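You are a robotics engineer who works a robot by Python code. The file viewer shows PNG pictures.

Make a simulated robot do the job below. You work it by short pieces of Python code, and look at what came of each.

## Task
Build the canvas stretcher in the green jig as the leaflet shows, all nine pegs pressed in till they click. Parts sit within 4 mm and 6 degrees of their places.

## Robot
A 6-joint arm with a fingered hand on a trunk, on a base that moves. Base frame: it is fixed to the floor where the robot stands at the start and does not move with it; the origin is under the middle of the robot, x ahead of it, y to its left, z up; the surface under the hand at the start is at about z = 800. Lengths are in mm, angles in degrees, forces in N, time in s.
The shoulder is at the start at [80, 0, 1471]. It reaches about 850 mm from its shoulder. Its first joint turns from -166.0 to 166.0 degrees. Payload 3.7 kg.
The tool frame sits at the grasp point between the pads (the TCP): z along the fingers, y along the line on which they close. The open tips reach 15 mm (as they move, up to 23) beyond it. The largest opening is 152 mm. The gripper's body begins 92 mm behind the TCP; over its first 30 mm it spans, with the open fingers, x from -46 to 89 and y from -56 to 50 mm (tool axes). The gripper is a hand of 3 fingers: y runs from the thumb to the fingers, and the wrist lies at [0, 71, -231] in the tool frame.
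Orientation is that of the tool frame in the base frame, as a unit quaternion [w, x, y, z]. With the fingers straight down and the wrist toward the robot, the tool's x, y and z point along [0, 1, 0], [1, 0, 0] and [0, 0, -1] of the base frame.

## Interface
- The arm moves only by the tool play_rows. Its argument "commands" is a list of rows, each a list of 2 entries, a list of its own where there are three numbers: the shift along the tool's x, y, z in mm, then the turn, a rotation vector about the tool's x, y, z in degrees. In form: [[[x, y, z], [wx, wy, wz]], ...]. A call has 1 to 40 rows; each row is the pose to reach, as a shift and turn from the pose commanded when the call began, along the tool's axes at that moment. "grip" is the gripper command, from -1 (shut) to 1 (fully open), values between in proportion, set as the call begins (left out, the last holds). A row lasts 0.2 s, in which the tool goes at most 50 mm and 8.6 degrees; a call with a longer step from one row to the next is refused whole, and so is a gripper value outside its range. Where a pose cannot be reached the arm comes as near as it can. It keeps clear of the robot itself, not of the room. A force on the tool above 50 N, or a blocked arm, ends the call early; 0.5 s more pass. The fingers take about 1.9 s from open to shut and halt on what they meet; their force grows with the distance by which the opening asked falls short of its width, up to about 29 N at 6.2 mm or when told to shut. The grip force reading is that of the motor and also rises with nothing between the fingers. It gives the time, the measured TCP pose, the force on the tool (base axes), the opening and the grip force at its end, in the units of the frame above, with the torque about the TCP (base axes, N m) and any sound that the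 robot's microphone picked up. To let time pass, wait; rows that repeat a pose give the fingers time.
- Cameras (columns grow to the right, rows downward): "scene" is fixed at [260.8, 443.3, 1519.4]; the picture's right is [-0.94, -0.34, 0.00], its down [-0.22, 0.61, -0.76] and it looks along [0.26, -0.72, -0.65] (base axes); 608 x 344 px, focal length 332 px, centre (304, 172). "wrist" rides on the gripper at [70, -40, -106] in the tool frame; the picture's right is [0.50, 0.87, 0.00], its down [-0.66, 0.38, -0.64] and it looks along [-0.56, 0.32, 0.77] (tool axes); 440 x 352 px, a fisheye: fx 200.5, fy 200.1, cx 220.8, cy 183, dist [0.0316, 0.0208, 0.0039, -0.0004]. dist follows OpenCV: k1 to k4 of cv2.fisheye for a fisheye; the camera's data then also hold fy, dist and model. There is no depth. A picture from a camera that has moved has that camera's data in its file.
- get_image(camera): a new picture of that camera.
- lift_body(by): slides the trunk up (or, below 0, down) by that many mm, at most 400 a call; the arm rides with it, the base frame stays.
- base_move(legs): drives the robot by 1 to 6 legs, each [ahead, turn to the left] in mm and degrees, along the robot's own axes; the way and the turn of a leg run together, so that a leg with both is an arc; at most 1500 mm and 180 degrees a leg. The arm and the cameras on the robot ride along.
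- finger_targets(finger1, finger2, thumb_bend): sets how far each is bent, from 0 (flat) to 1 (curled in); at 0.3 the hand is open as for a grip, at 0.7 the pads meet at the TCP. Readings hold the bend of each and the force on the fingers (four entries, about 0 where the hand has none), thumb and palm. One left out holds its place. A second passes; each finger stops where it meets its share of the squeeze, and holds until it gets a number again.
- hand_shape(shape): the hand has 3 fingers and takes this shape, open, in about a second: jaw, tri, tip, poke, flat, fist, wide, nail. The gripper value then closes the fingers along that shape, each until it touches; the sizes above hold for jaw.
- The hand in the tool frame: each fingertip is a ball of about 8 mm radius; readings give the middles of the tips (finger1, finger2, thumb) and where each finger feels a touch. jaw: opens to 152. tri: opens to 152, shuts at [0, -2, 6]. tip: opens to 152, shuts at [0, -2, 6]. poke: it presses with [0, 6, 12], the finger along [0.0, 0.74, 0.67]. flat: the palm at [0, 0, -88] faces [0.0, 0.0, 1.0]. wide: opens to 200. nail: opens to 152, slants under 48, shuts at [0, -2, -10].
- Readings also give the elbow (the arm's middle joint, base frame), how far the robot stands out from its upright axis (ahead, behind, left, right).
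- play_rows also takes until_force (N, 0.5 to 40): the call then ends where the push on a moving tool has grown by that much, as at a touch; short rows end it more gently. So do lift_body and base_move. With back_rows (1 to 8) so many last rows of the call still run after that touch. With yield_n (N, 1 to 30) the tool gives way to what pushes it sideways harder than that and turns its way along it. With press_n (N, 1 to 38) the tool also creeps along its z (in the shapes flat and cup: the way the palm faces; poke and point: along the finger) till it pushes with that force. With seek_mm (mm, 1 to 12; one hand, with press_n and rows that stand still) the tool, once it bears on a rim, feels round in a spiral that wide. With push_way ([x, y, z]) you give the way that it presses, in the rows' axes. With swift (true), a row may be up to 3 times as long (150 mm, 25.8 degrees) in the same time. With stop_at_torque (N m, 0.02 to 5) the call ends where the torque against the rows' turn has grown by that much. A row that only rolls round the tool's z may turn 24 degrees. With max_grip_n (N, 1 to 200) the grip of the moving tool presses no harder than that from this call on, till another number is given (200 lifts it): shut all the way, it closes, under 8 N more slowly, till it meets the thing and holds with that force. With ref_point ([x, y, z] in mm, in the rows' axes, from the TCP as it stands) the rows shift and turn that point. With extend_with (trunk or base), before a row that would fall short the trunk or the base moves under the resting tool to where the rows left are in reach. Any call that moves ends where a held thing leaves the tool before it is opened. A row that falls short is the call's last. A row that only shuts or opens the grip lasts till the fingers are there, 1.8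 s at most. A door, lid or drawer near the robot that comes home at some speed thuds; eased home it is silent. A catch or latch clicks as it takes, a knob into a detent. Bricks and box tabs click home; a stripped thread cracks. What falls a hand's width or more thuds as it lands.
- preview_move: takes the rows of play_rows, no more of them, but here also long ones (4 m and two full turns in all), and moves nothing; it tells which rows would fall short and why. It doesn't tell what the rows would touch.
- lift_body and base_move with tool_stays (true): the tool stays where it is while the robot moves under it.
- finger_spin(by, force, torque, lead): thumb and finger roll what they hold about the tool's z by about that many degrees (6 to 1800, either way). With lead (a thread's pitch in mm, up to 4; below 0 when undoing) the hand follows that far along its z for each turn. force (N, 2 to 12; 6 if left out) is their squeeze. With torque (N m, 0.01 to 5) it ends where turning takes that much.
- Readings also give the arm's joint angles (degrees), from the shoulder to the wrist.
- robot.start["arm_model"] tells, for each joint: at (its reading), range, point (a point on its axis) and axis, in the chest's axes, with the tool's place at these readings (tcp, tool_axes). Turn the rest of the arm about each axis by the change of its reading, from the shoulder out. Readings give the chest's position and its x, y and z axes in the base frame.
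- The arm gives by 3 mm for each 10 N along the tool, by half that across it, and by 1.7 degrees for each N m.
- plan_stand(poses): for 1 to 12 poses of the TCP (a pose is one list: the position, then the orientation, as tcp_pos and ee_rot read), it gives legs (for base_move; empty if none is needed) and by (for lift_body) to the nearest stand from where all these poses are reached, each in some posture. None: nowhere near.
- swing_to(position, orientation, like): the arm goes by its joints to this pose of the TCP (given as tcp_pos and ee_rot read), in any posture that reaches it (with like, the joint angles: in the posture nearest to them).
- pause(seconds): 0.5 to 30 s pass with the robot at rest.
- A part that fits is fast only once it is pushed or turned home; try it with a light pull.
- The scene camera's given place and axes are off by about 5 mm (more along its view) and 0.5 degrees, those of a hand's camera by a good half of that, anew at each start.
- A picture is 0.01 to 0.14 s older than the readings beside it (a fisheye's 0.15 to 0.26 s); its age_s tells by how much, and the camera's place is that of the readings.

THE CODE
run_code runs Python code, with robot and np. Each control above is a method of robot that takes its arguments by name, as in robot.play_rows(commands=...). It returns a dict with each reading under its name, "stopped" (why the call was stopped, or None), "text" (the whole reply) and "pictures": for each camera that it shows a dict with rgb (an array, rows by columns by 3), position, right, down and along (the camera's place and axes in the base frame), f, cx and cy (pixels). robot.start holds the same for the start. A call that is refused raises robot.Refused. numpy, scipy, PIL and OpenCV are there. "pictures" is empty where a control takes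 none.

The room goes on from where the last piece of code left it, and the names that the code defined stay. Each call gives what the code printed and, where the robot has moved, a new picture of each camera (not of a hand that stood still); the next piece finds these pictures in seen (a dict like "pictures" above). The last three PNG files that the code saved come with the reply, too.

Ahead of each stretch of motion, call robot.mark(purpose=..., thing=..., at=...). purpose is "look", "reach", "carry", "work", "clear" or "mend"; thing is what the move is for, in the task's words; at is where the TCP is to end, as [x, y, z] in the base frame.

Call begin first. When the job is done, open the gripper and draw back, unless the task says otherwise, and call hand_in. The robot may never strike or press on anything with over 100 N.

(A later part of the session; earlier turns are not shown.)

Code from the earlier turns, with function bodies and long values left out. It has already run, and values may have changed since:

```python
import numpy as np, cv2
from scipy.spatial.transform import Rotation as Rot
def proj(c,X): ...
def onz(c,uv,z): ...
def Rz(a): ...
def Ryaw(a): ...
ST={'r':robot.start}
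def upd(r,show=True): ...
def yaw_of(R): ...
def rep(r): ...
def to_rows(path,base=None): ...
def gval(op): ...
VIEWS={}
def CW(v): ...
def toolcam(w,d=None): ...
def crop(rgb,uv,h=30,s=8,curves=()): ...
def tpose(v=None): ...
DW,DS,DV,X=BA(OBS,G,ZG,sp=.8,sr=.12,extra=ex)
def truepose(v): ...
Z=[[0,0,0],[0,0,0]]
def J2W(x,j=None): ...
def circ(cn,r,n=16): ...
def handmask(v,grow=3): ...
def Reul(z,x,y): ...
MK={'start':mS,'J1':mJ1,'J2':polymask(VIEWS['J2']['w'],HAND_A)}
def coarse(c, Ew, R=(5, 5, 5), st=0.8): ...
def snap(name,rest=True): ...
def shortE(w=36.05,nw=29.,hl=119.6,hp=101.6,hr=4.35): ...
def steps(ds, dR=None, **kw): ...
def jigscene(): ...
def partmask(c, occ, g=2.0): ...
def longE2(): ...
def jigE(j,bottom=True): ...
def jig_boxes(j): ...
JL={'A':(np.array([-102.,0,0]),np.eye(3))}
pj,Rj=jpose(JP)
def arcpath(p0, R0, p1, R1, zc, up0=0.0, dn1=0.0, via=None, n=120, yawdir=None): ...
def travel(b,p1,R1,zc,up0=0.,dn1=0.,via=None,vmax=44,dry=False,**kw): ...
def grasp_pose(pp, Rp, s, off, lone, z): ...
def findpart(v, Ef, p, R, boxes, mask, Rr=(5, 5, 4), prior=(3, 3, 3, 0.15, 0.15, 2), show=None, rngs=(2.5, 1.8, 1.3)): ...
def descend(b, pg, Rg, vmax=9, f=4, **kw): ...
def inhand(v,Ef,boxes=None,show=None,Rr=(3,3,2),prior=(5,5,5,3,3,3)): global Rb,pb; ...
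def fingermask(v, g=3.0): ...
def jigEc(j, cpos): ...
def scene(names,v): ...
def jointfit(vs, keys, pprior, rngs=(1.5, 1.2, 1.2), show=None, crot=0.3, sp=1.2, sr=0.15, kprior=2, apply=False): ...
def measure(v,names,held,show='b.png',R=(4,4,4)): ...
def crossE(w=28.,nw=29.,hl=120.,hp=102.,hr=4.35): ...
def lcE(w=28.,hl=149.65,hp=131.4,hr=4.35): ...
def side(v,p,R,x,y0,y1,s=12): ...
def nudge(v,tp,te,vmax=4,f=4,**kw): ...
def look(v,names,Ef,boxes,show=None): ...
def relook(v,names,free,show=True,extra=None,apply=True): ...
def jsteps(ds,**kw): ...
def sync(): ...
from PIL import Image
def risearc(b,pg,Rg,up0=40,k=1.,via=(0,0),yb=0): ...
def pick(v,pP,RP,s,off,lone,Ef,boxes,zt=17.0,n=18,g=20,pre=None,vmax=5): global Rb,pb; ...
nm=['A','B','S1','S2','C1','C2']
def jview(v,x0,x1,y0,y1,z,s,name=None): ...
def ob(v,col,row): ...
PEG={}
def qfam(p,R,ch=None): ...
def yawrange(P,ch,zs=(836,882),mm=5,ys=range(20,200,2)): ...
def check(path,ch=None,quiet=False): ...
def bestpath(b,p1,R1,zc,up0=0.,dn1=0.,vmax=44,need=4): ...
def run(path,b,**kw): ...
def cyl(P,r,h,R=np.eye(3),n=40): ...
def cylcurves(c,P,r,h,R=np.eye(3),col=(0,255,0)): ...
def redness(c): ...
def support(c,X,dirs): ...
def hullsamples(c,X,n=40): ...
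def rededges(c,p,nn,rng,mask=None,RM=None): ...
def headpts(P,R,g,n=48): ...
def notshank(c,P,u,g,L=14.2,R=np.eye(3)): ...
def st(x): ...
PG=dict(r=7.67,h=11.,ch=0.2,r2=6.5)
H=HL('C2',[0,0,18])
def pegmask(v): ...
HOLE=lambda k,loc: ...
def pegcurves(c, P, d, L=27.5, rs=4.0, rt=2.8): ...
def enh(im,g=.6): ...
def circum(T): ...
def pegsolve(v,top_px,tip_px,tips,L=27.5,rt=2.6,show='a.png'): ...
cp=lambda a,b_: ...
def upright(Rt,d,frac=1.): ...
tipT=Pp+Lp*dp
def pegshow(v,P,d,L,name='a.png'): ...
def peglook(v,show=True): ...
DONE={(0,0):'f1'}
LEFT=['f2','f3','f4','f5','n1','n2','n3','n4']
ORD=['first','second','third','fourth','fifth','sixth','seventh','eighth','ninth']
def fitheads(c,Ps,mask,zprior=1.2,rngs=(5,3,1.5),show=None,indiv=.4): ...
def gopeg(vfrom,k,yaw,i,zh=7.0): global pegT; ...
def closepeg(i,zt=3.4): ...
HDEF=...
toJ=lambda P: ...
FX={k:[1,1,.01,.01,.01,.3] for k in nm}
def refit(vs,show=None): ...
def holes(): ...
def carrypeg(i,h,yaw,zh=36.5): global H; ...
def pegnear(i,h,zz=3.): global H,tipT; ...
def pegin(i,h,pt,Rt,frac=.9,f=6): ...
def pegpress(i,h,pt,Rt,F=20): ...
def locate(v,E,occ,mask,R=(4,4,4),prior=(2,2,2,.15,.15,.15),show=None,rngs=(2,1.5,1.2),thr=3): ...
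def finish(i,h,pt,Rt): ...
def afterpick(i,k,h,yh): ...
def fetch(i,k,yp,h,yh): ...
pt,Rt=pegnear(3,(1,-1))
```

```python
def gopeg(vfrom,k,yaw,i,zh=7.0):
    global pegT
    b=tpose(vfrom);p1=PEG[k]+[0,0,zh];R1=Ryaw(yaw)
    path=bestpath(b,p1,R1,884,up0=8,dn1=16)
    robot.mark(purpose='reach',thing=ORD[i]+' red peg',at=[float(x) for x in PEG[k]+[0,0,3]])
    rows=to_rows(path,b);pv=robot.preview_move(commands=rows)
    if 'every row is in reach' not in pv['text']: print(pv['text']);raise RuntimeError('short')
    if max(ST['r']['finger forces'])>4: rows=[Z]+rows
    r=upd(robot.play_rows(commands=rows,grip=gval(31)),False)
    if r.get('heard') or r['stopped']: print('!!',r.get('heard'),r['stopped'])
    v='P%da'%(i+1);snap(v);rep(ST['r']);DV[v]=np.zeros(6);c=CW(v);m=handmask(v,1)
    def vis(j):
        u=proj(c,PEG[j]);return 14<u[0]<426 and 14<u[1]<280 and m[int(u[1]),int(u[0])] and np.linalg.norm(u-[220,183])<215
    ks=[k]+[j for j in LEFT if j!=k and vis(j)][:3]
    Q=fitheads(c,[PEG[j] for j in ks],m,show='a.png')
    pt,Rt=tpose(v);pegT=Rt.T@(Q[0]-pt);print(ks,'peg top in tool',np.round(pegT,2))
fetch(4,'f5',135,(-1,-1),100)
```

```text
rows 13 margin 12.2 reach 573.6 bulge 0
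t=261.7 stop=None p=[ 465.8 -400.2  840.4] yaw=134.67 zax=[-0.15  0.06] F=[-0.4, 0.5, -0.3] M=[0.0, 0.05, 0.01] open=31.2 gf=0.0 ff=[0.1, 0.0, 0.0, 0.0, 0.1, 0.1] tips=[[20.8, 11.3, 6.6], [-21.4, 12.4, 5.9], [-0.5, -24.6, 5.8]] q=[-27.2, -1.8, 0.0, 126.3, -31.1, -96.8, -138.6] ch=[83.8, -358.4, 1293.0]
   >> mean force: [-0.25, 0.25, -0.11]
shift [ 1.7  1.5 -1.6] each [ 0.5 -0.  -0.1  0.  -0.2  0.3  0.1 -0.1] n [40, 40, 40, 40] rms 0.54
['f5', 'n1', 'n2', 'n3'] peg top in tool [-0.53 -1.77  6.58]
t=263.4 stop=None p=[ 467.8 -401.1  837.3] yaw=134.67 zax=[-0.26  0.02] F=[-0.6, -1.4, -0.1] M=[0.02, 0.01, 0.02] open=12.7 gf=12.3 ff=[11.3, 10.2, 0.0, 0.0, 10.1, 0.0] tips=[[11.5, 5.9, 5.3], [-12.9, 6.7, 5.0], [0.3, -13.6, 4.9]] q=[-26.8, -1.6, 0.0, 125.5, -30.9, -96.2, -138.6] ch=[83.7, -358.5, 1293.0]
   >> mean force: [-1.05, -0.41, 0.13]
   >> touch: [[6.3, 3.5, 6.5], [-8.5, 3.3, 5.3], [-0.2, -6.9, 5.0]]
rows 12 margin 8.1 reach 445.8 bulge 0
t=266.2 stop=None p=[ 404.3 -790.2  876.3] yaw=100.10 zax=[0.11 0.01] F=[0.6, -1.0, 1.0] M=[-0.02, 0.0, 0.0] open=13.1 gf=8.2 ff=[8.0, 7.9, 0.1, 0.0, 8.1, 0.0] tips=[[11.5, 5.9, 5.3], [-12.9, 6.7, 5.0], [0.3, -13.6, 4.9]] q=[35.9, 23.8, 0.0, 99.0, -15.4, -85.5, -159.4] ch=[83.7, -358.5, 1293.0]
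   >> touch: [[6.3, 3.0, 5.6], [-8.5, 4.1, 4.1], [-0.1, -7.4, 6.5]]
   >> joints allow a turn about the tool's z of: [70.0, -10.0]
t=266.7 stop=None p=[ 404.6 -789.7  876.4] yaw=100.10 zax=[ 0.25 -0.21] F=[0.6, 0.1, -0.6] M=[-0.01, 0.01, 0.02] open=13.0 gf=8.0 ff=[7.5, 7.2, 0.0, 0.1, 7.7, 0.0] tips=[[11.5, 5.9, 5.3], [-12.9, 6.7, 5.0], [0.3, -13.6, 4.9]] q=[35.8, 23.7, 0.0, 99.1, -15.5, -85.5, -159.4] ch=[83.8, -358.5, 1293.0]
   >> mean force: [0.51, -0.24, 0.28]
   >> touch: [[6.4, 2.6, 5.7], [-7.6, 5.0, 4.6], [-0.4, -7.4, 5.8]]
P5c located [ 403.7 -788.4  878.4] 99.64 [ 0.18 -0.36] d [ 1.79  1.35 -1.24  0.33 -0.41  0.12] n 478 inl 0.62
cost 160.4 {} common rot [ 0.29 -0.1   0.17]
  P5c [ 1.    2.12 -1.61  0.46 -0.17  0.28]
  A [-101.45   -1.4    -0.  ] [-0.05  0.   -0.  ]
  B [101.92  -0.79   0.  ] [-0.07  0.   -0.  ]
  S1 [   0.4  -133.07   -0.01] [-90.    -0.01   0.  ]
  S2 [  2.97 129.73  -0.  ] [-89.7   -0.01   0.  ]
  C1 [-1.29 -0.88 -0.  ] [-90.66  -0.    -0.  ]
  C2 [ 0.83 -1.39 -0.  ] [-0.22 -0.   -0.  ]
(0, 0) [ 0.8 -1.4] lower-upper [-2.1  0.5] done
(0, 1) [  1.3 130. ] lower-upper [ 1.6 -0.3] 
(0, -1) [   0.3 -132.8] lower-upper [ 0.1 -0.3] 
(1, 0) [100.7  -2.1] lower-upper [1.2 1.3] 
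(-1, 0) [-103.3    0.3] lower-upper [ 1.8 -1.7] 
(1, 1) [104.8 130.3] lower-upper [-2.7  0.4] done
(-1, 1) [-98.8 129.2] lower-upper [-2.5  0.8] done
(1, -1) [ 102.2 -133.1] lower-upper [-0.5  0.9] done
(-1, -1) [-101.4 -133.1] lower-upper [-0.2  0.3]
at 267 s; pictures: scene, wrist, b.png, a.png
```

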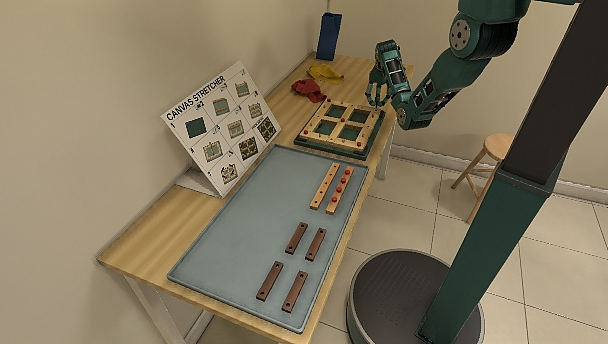

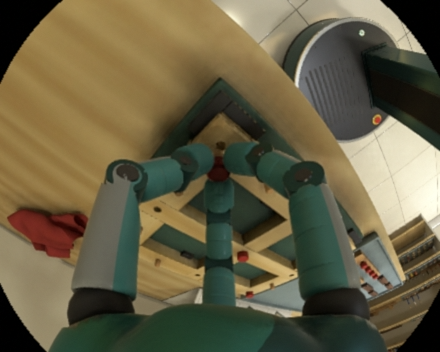

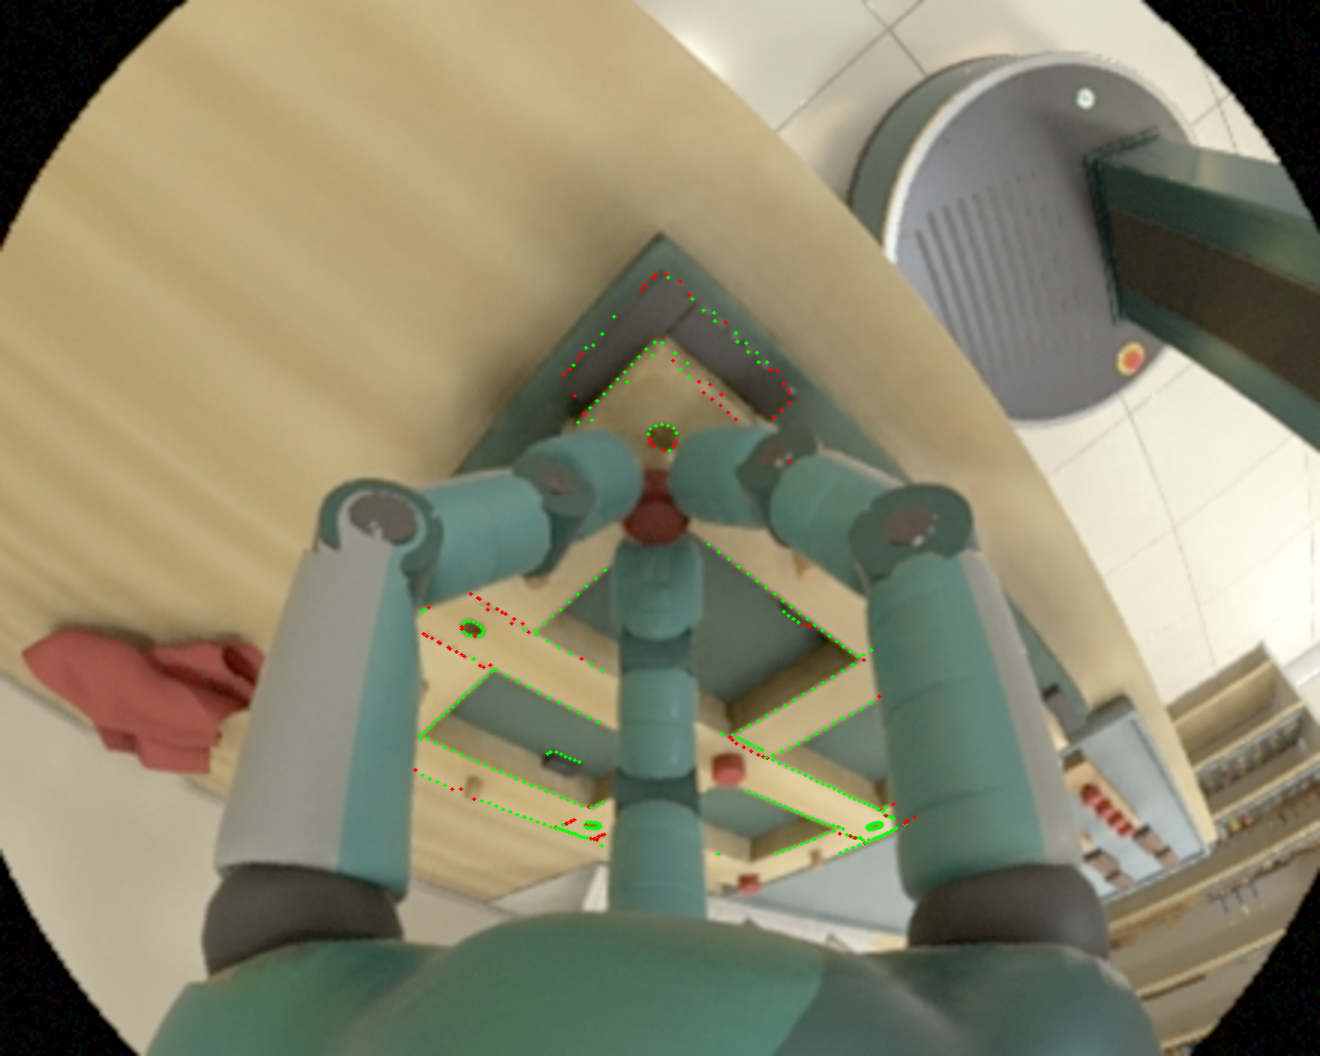

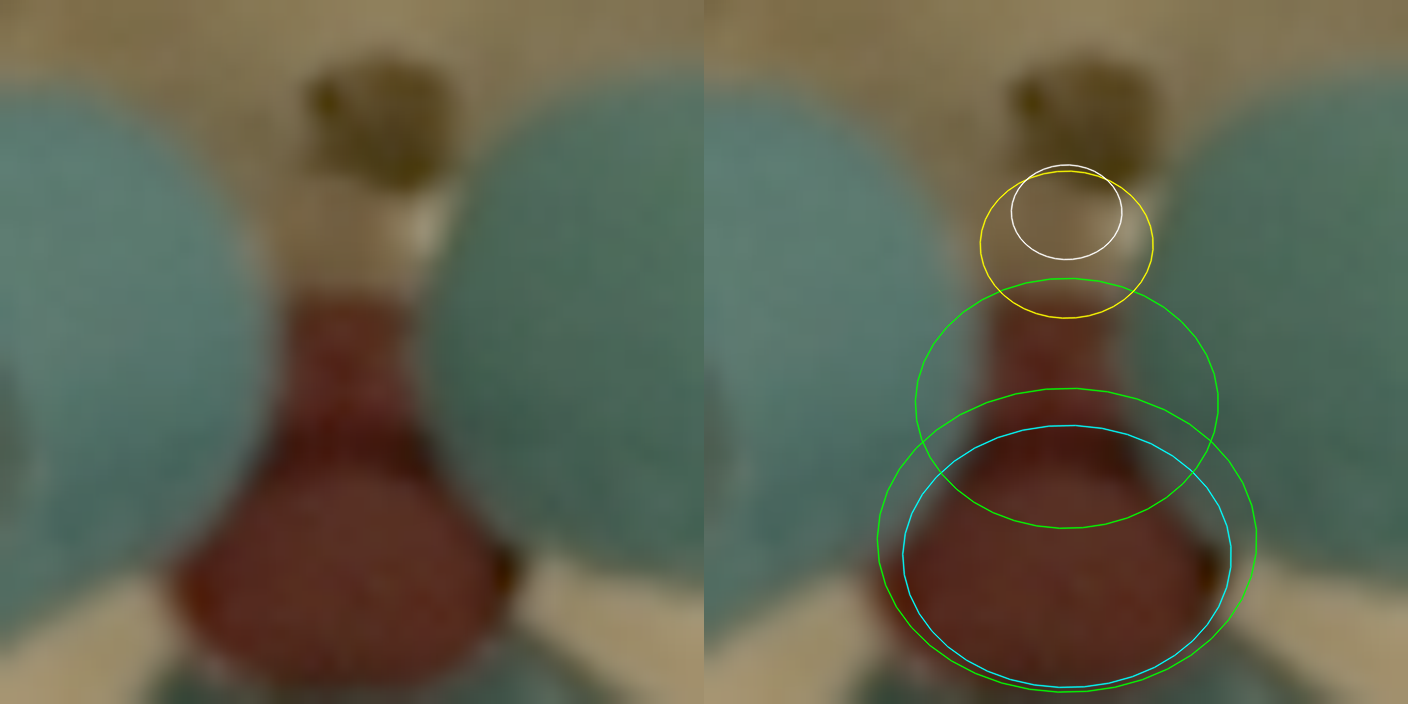

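```python
def nominal(cx=.35,cy=-1.35,a=0.):
    for k,(x,y,r_) in dict(A=(-101.9,0,0),B=(101.9,0,0),S1=(0,-131.55,-90),S2=(0,131.55,-90),C1=(0,0,-90),C2=(0,0,0)).items():
        JL[k]=(Rz(a)@np.array([x,y,0.])+[cx,cy,0],Reul(r_+a,0,0))
    sync()
nominal()
pt,Rt=locate('P5c',*scene(nm,'P5c'),MK['P5c'],prior=(2,2,2,.25,.25,.25))
print('hole seen at',np.round(toJ(onz(CW('P5c'),cp(385,123),pj[2]+18)),2),'model',np.round(toJ(HOLE(*HDEF[-1,-1])),2))
Pp,dp=pegsolve('P5c',cp(346,578),cp(342,186),ST['r']['fingertips'],27.3,show=None)
def pegshow(v,P,d,L,name='a.png'):
    ct=toolcam(VIEWS[v]['w']);rgb=enh(ct['rgb']);cur=pegcurves(ct,P,d,L,rt=2.6)
    if v in DV and v[-1] in 'cd': 
        u=proj(CW(v),circ(H,4.35,32)[:,:3]);cur.append((np.vstack([u,u[:1]]),(255,0,255)))
    Image.fromarray(np.hstack([crop(rgb,[219,160],22,16),crop(rgb,[219,160],22,16,cur)])).save(name)
pt,Rt=pegnear(4,(-1,-1))
```

```text
P5c located [ 403.8 -788.3  878.1] 99.71 [ 0.24 -0.31] d [ 1.73  1.09 -0.96  0.24 -0.36  0.06] n 479 inl 0.66
hole seen at [-102.35 -133.47   18.  ] model [-101.45 -132.9    18.  ]
L 27.3 top [-0.76  0.28  1.36] tilt [-0.5 -0.4] tip [-1.02  0.11 28.66] res [-0.1  0.  -0.  -0.   0.2  0.3 -0.  -0. ]
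move [-0.8  1.8 -6.9]
t=267.8 stop=None p=[ 403.1 -785.9  870.1] yaw=100.10 zax=[ 0.24 -0.09] F=[-0.1, 0.0, -0.7] M=[0.01, 0.01, 0.05] open=13.0 gf=8.5 ff=[7.5, 7.2, 0.0, 0.1, 7.6, 0.0] tips=[[11.5, 5.9, 5.3], [-12.9, 6.7, 5.0], [0.3, -13.6, 4.9]] q=[35.7, 22.7, 0.0, 99.0, -15.6, -84.5, -159.0] ch=[83.8, -358.4, 1293.0]
   >> touch: [[5.4, 3.6, 5.8], [-7.7, 4.2, 4.2], [0.2, -7.0, 6.3]]
   >> joints allow a turn about the tool's z of: [70.0, -10.0]
   cam-derived [ 403.5 -787.2  869.4] 100.08 [ 0.24 -0.04]
t=268.3 stop=None p=[ 403.1 -786.2  870.2] yaw=99.98 zax=[ 0.24 -0.09] F=[0.2, -1.0, 0.1] M=[-0.02, -0.04, -0.04] open=13.0 gf=8.9 ff=[7.5, 7.3, 0.0, 0.1, 7.7, 0.0] tips=[[11.5, 5.9, 5.3], [-12.9, 6.7, 5.0], [0.3, -13.6, 4.9]] q=[35.7, 22.8, 0.0, 99.0, -15.6, -84.5, -159.0] ch=[83.8, -358.5, 1293.0]
   >> mean force: [-0.05, 0.14, -0.25]
   >> touch: [[6.2, 3.2, 6.2], [-8.1, 4.7, 5.2], [-0.1, -6.9, 6.4]]
P5d located [ 402.7 -785.7  871.1] 99.7 [ 0.23 -0.37] d [ 2.84  1.95 -0.81  0.23 -0.4   0.12] n 472 inl 0.64
tip in jig [-101.88 -132.13   20.82] hole [-101.45 -132.9    18.  ]
fingertips z [44.1, 44.5, 44.7]
at 268 s; pictures: scene, wrist, a.png
```

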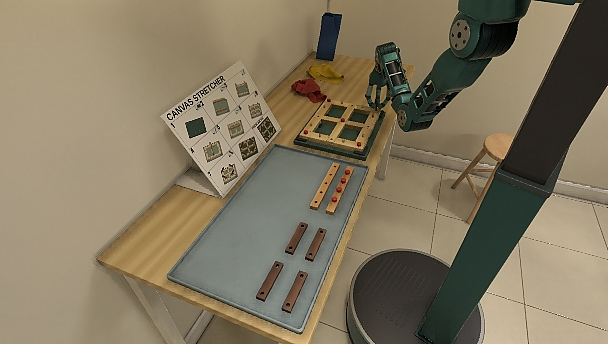

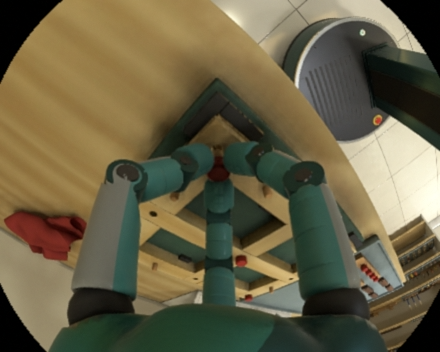

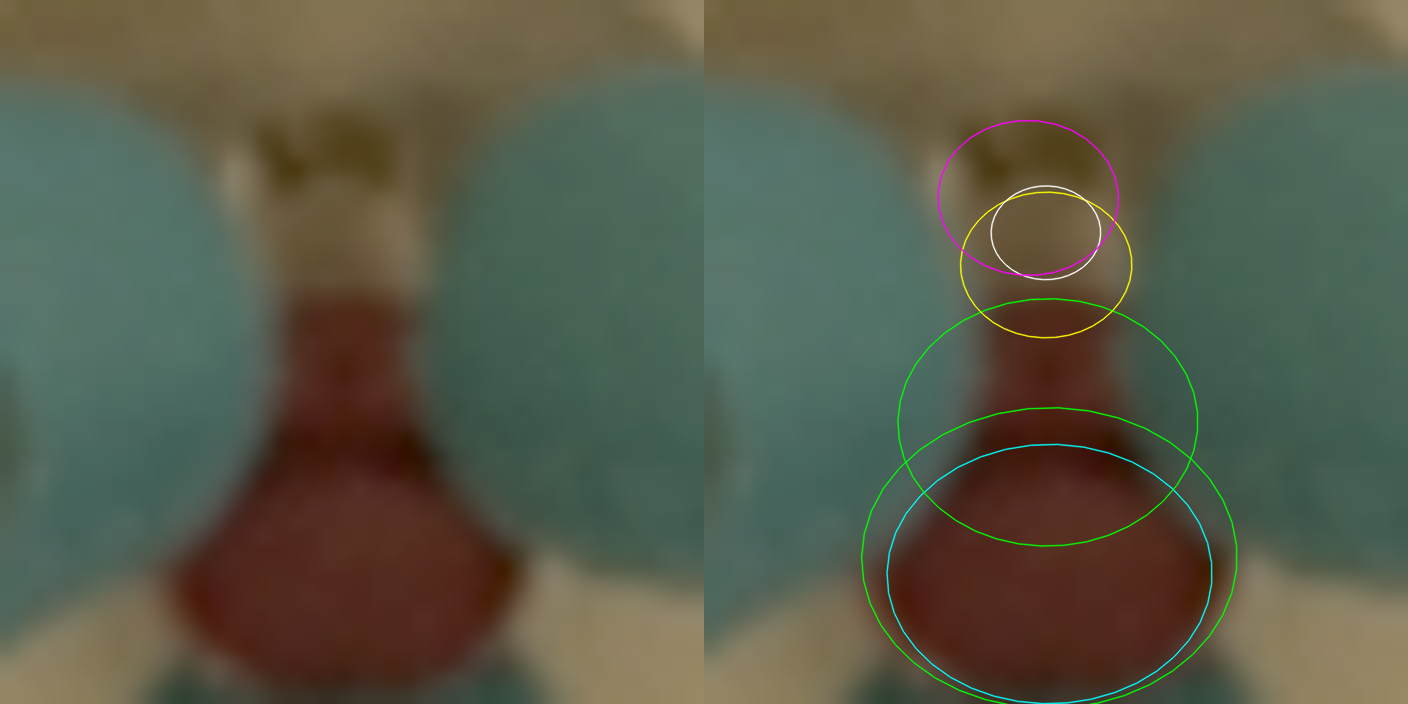

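```python
nominal(0.05,-1.65);finish(4,(-1,-1),pt,Rt)
```

```text
t=270.8 stop=stopped in row 9: the force on the tool changed by as much as was asked; the commanded pose now lies on the row's line, as far along as the tool got p=[ 404.2 -788.9  856.6] yaw=99.98 zax=[ 0.25 -0.21] F=[0.7, -0.3, 2.4] M=[0.03, 0.01, -0.01] open=12.5 gf=12.0 ff=[10.6, 10.1, 0.1, 0.0, 10.4, 0.0] tips=[[11.5, 5.9, 5.3], [-12.9, 6.7, 5.0], [-0.4, -12.9, 5.5]] q=[35.8, 22.2, 0.0, 97.0, -15.6, -81.9, -158.3] ch=[83.5, -358.1, 1292.9]
   >> touch: [[5.9, 3.3, 6.3], [-8.0, 5.0, 4.9], [0.5, -7.3, 6.4]]
   >> joints allow a turn about the tool's z of: [70.0, -10.0]
   >> stopped in row 9: the force on the tool changed by as much as was asked; the commanded pose now lies on the row's line, as far along as the tool got
   cam-derived [ 404.6 -786.2  857.1] 100.0 [ 0.41 -0.08]
t=271.3 stop=None p=[ 404.2 -789.1  856.6] yaw=99.98 zax=[ 0.25 -0.21] F=[0.3, 0.9, 2.9] M=[-0.02, 0.01, -0.01] open=12.1 gf=12.2 ff=[9.2, 8.8, 0.0, 0.0, 9.0, 0.0] tips=[[11.5, 5.9, 5.3], [-12.9, 6.7, 5.0], [-0.4, -12.9, 5.5]] q=[35.8, 22.2, 0.0, 96.9, -15.6, -81.8, -158.3] ch=[83.5, -358.1, 1293.0]
   >> mean force: [0.18, 0.4, 2.5]
   >> touch: [[4.7, 3.4, 5.9], [-8.1, 5.7, 4.8], [-0.7, -7.0, 5.7]]
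P5e located [ 402.7 -787.7  859.5] 99.61 [-0.06 -0.69] d [ 1.11  1.54 -3.22  0.75 -0.38  0.19] n 346 inl 0.64
tip in jig [-101.89 -134.31    9.2 ] hole [-101.45 -132.9    18.  ]
fingertips z [32.5, 32.7, 32.5]
not in the lower hole yet 9.202253161337467
at 271 s; pictures: scene, wrist, a.png
```

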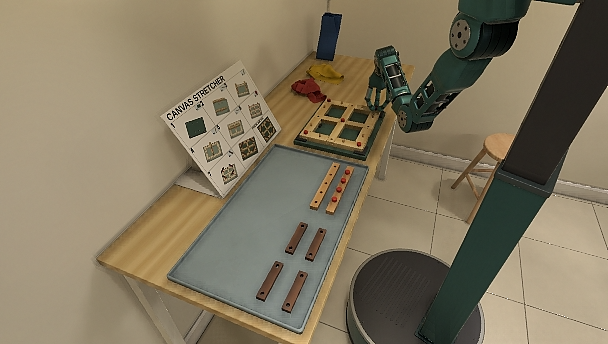

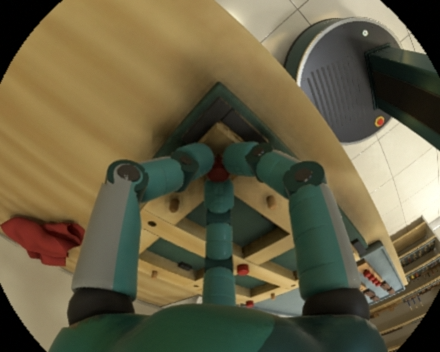

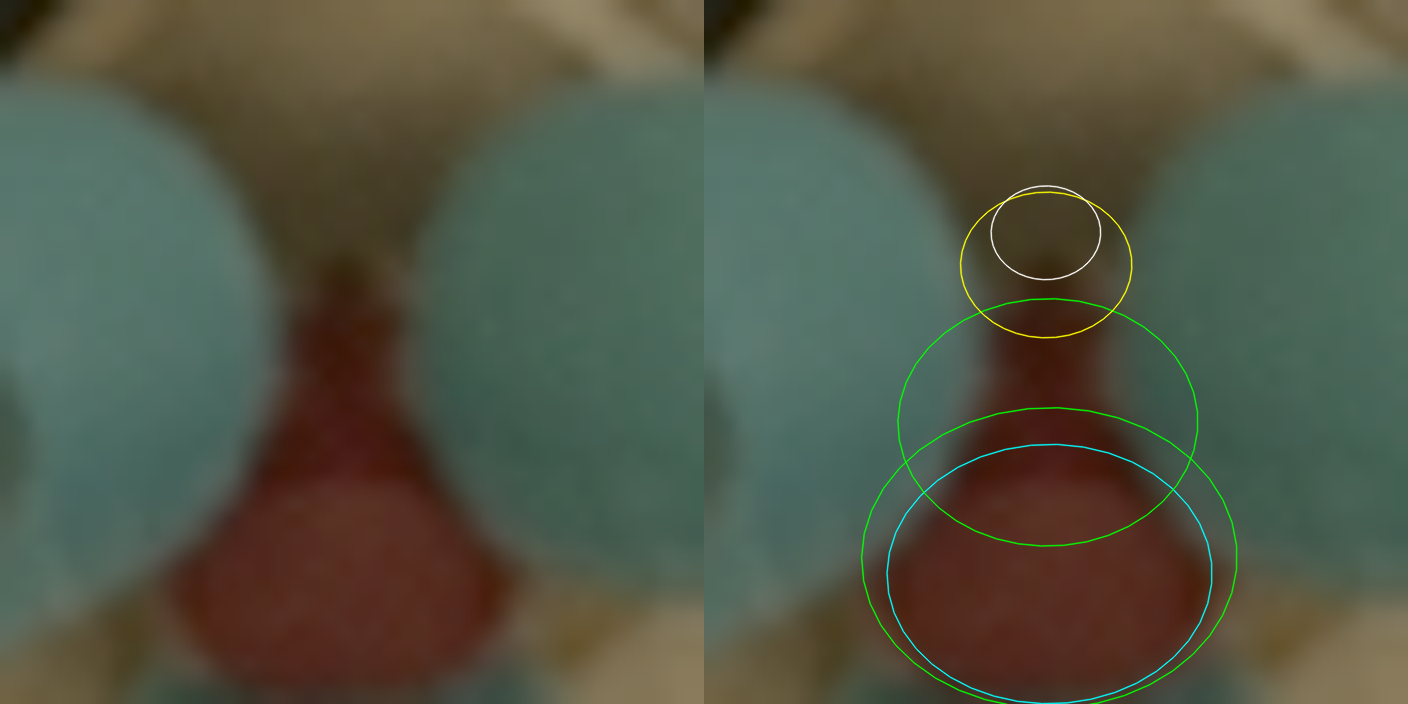

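```python
def pegpress(i,h,pt,Rt,F=20):
    top=pt+Rt@Pp;tp=pt+Rt@tipT;Hh=HOLE(*HDEF[h]);p1=np.r_[((top[:2]+tp[:2])/2+Hh[:2])/2+[0,.4],top[2]+17.5];R1=Ryaw(yaw_of(Rt))
    path=[(pt,Rt)]+[(pt+(p1-pt)*[s**1.5,s**1.5,s],Rt@Rot.from_rotvec(Rot.from_matrix(Rt.T@R1).as_rotvec()*s).as_matrix()) for s in(.45,1.)]
    rows=to_rows(path,(pt,Rt));rows[0]=Z
    r=upd(robot.play_rows(commands=rows,grip=gval(23),max_grip_n=200),False)
    D=toJ(p1)[2]-43.4+11
    rows=[Z]+[[[0,0,float(z)],[0,0,0]] for z in np.linspace(3,D,int(D/2.5))]
    r=upd(robot.play_rows(commands=rows,grip=-1,until_force=F));heard=r.get('heard')
    v='P%df'%(i+1);snap(v);DV[v]=np.zeros(6);MK[v]=fingermask(v)&pegmask(v);pt,Rt=locate(v,*scene(nm,v),MK[v],prior=(2,2,2,.25,.25,.25))
    print('heard',heard,'tcp in jig',np.round(toJ(pt),2),'force',ST['r'].get('mean force'))
    if heard: DONE[h]=i
    return heard
pegpress(4,(-1,-1),pt+[.4,-.2,-1.5],Ryaw(99.8))
```

```text
t=276.1 stop=stopped in row 8: the force on the tool changed by as much as was asked; the commanded pose now lies on the row's line, as far along as the tool got p=[ 407.3 -791.4  870.6] yaw=99.86 zax=[ 0.77 -0.97] F=[-0.2, 0.2, 2.6] M=[0.0, 0.03, 0.0] open=0.1 gf=29.1 ff=[0.0, 0.0, 0.0, 0.0, 0.0, 0.0] tips=[[4.5, 2.9, 5.7], [-4.3, 3.2, 5.8], [-0.1, -5.6, 4.9]] q=[35.6, 23.0, 0.0, 98.6, -15.7, -83.3, -158.5] ch=[83.1, -357.8, 1292.1]
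   >> joints allow a turn about the tool's z of: [70.0, -10.0]
   >> stopped in row 8: the force on the tool changed by as much as was asked; the commanded pose now lies on the row's line, as far along as the tool got
P5f located [ 406.3 -789.6  872.5] 99.48 [ 0.93 -1.41] d [ 3.85 -0.01 -0.53  0.28 -0.65  0.21] n 411 inl 0.59
heard None tcp in jig [ -99.16 -136.05   50.9 ] force [-0.47, 0.21, 3.66]
at 277 s; pictures: scene, wrist
```

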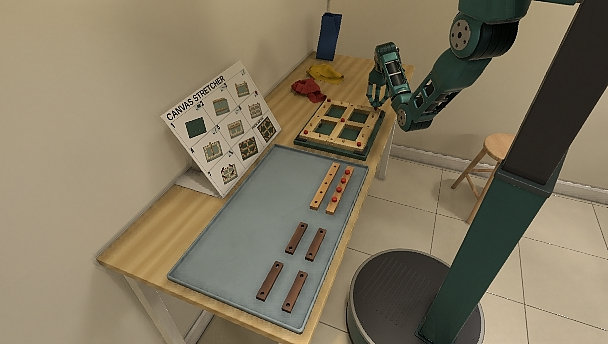

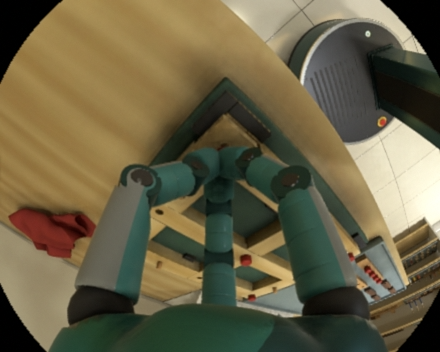

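```python
robot.mark(purpose='mend',thing='fifth red peg',at=[float(x) for x in HOLE(*HDEF[-1,-1])+[0,0,35]])
r=jsteps([(-1,1,2.5),(-2.5,2.5,4)],grip=gval(31))
v='P5g';snap(v);rep(ST['r']);DV[v]=np.zeros(6);MK[v]=fingermask(v)&pegmask(v);pt,Rt=locate(v,*scene(nm,v),MK[v],prior=(2,2,2,.25,.25,.25),show='b.png')
print('tcp in jig',np.round(toJ(pt),2))
c=CW(v);Hh=HOLE(*HDEF[-1,-1]);P=Hh+[0,0,17.3]
p,_=hullsamples(c,headpts(P,np.eye(3),PG));t=proj(c,cyl(P,6.3,0)[0]);hh=proj(c,circ(Hh,4.35,32)[:,:3])
Image.fromarray(np.hstack([crop(enh(c['rgb']),proj(c,P)-[0,8],32,11),crop(enh(c['rgb']),proj(c,P)-[0,8],32,11,[(np.vstack([p,p[:1]]),(0,255,0)),(np.vstack([t,t[:1]]),(0,255,255)),(np.vstack([hh,hh[:1]]),(255,0,255))])])).save('a.png')
```

```text
t=277.5 stop=None p=[ 404.9 -786.8  871.5] yaw=99.98 zax=[ 0.77 -0.97] F=[-0.8, -0.3, -0.1] M=[0.01, -0.04, 0.0] open=28.5 gf=0.0 ff=[0.0, 0.0, 0.0, 0.0, 0.0, 0.1] tips=[[19.2, 10.9, 6.1], [-18.6, 10.6, 6.5], [-0.1, -22.8, 6.9]] q=[35.6, 22.5, 0.0, 99.9, -15.6, -84.2, -158.8] ch=[83.6, -358.2, 1292.3]
   >> joints allow a turn about the tool's z of: [70.0, -10.0]
   cam-derived [ 405.6 -787.4  873.9] 99.99 [ 0.84 -0.89]
t=278.0 stop=None p=[ 405.  -786.7  871.5] yaw=100.09 zax=[ 0.78 -0.97] F=[0.1, -0.6, 0.6] M=[-0.01, 0.02, 0.0] open=29.8 gf=0.0 ff=[0.0, 0.1, 0.0, 0.0, 0.1, 0.0] tips=[[20.1, 12.1, 5.8], [-20.1, 11.7, 5.8], [-0.1, -22.8, 6.9]] q=[35.6, 22.5, 0.0, 99.9, -15.6, -84.2, -158.8] ch=[83.4, -356.6, 1292.1]
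   >> mean force: [-0.28, 0.14, 0.17]
P5g located [ 404.2 -786.4  874.2] 99.67 [ 0.84 -1.06] d [ 2.37 -0.06 -0.65  0.11 -0.33  0.14] n 546 inl 0.65
tcp in jig [-101.38 -132.9    52.59]
at 278 s; pictures: scene, wrist, b.png, a.png
```

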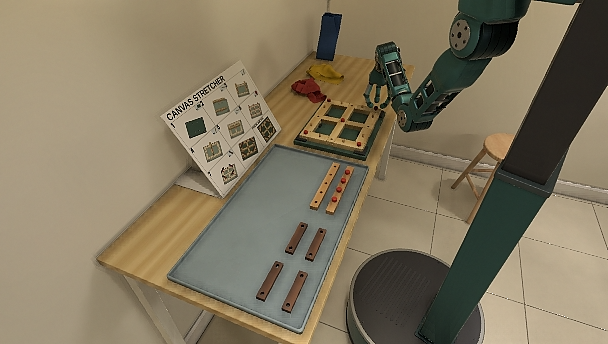

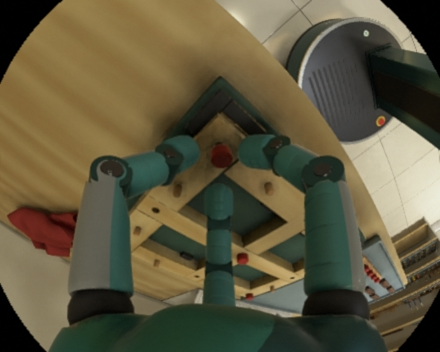

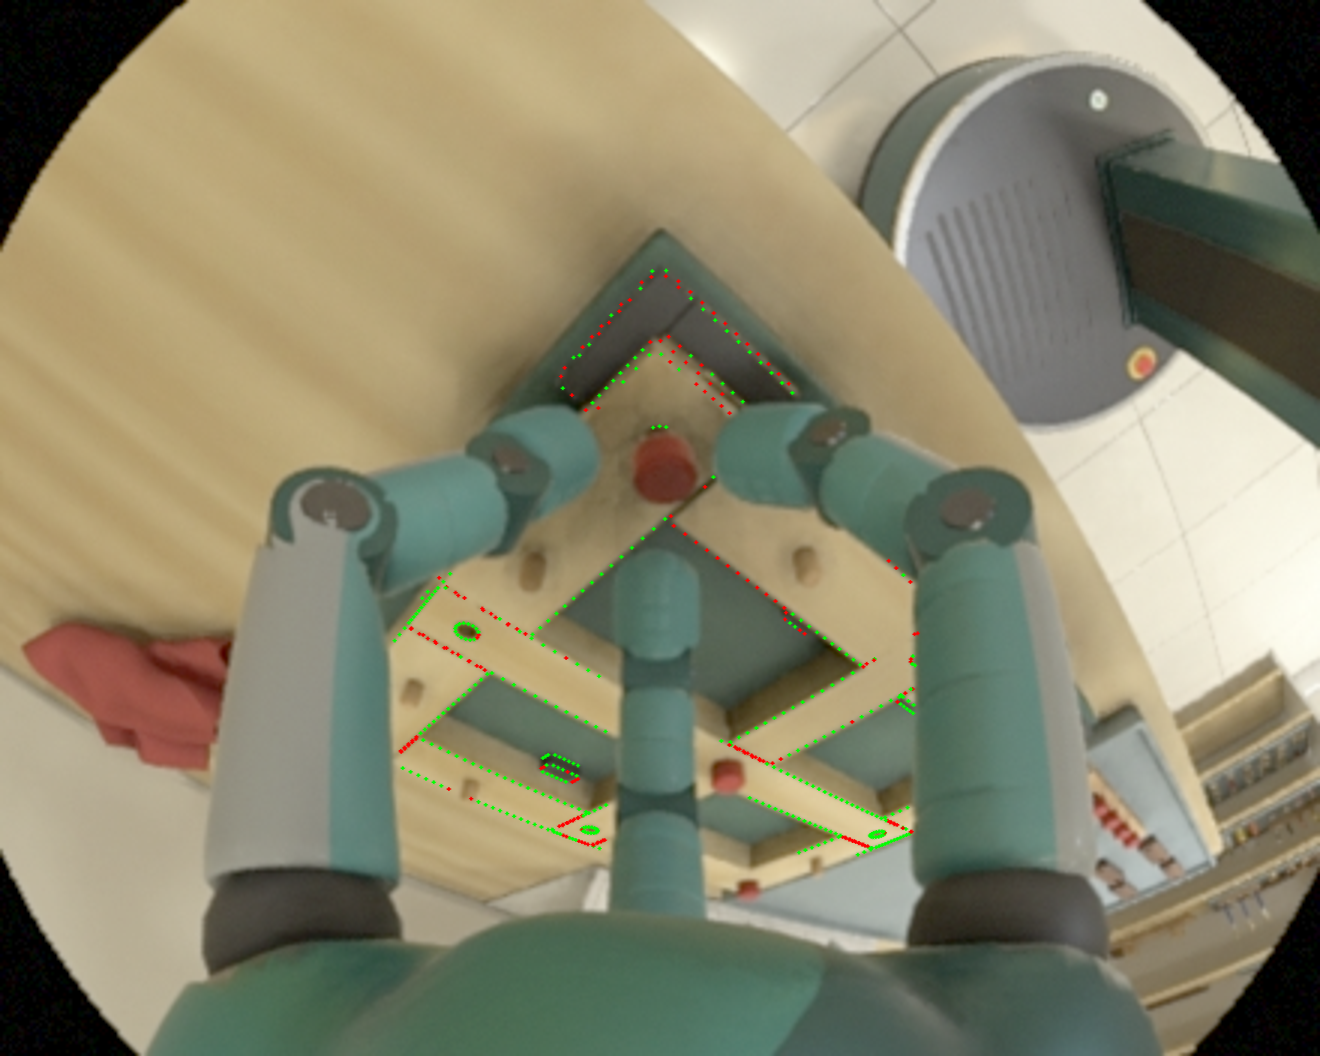

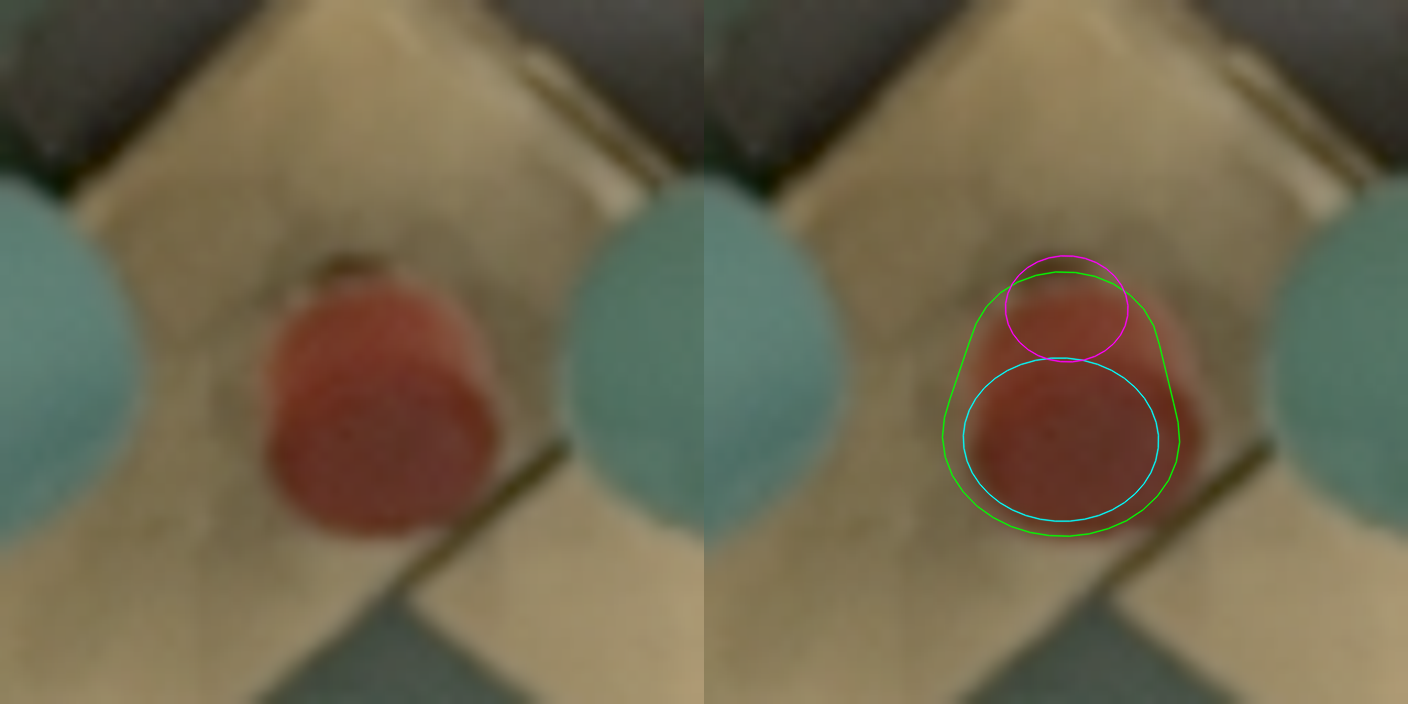

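```python
def jv(v,cx,cy,z,h=32,s=10):
    im=enh(jview(v,cx-h,cx+h,cy-h,cy+h,z,s)).copy()
    for k in range(-30,31,10):
        cv2.line(im,(int((h+k)*s),0),(int((h+k)*s),10),(0,255,255),1);cv2.line(im,(0,int((h+k)*s)),(10,int((h+k)*s)),(0,255,255),1)
    return im
Image.fromarray(np.hstack([jv('P5g',-102,-132,18),jv('P5g',-102,-132,9)])).save('a.png')
Image.fromarray(np.hstack([jv('P5c',-102,-132,18),jv('P5c',-102,-132,9)])).save('b.png')
Image.fromarray(enh(jview('P5g',-140,140,-170,170,18,3.5))).save('c.png')
```

```text
at 278 s; pictures: a.png, b.png, c.png
```

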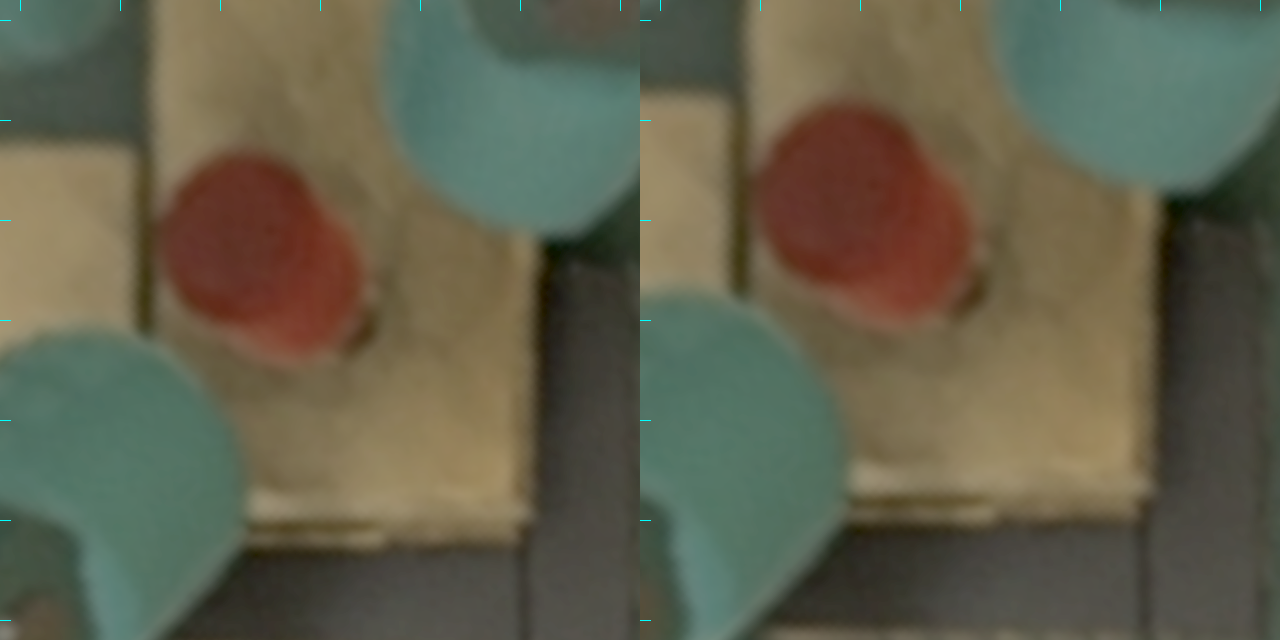

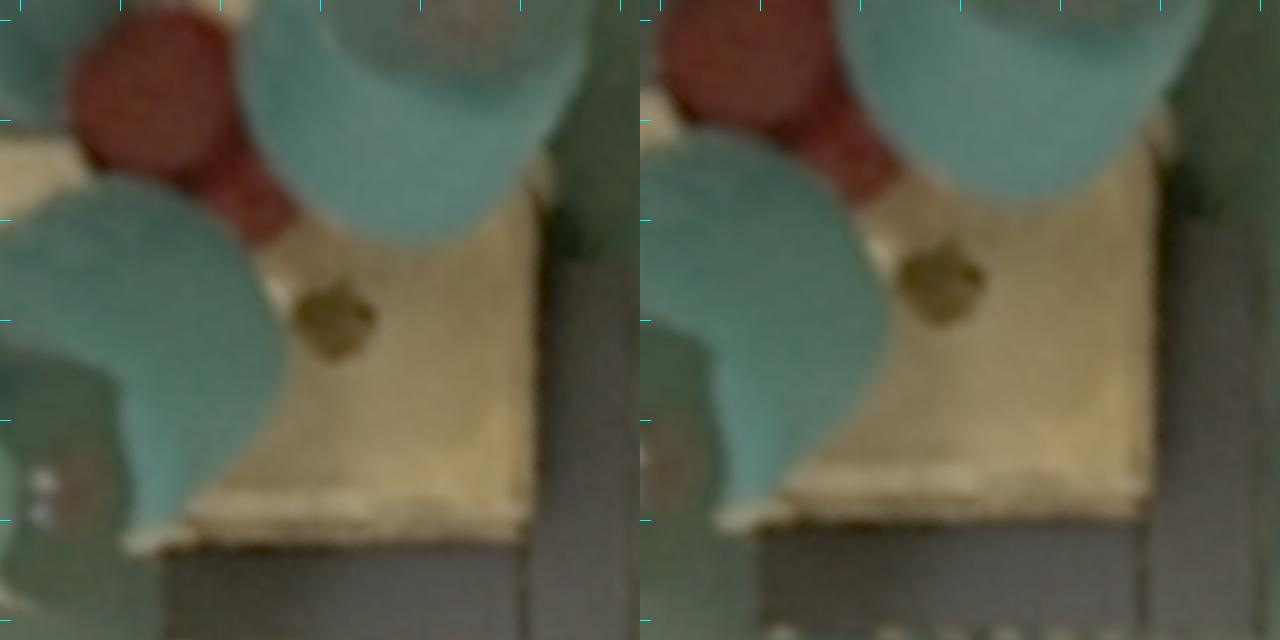

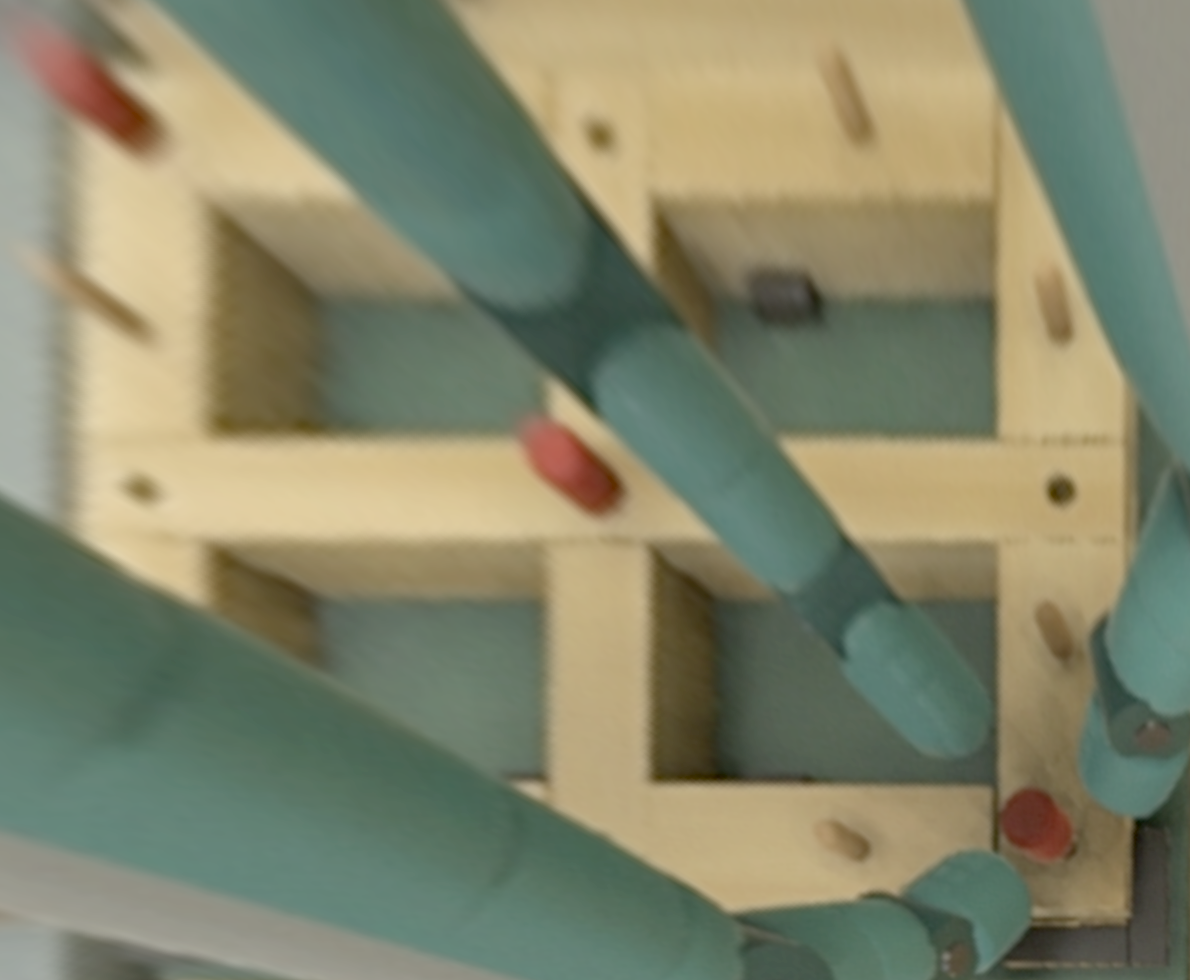

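```python
pt,Rt=truepose('P5g');p1=J2W([-102.0,-131.5,37.6])
r=descend((pt,Rt),p1,Ryaw(99.8),vmax=4,f=3)
v='P5h';snap(v);rep(ST['r']);DV[v]=np.zeros(6);MK[v]=fingermask(v)&pegmask(v);pt,Rt=locate(v,*scene(nm,v),MK[v],prior=(2,2,2,.25,.25,.25))
print('tcp in jig',np.round(toJ(pt),2))
pegshow(v,np.array([0,0,1.5]),np.array([0,0,1.]),27.3)
```

```text
t=279.2 stop=None p=[ 404.7 -787.9  858. ] yaw=100.21 zax=[-0.11 -0.01] F=[-0.3, -0.7, 0.4] M=[0.01, 0.02, 0.01] open=29.8 gf=0.1 ff=[0.0, 0.0, 0.1, 0.1, 0.0, 0.0] tips=[[20.1, 12.1, 5.8], [-20.1, 11.7, 5.8], [-0.1, -22.8, 6.9]] q=[35.5, 22.3, 0.0, 97.1, -15.8, -82.5, -158.3] ch=[83.4, -356.6, 1292.1]
   >> joints allow a turn about the tool's z of: [70.0, -10.0]
   cam-derived [ 405.  -787.2  858.4] 100.16 [-0.13  0.16]
t=279.7 stop=None p=[ 404.6 -787.8  858. ] yaw=100.21 zax=[-0.11 -0.01] F=[-0.6, -0.1, -0.5] M=[-0.02, 0.03, -0.01] open=29.8 gf=0.1 ff=[0.0, 0.1, 0.0, 0.0, 0.1, 0.0] tips=[[20.1, 12.1, 5.8], [-20.1, 11.7, 5.8], [-0.1, -22.8, 6.9]] q=[35.5, 22.3, 0.0, 97.1, -15.8, -82.5, -158.3] ch=[83.4, -356.6, 1292.1]
   >> mean force: [0.19, -0.06, -0.14]
P5h located [ 404.  -785.7  859.4] 99.82 [-0.26 -0.09] d [ 2.5   1.43 -0.52  0.26 -0.3   0.2 ] n 410 inl 0.69
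tcp in jig [-101.63 -132.16   37.75]
at 280 s; pictures: scene, wrist, a.png
```

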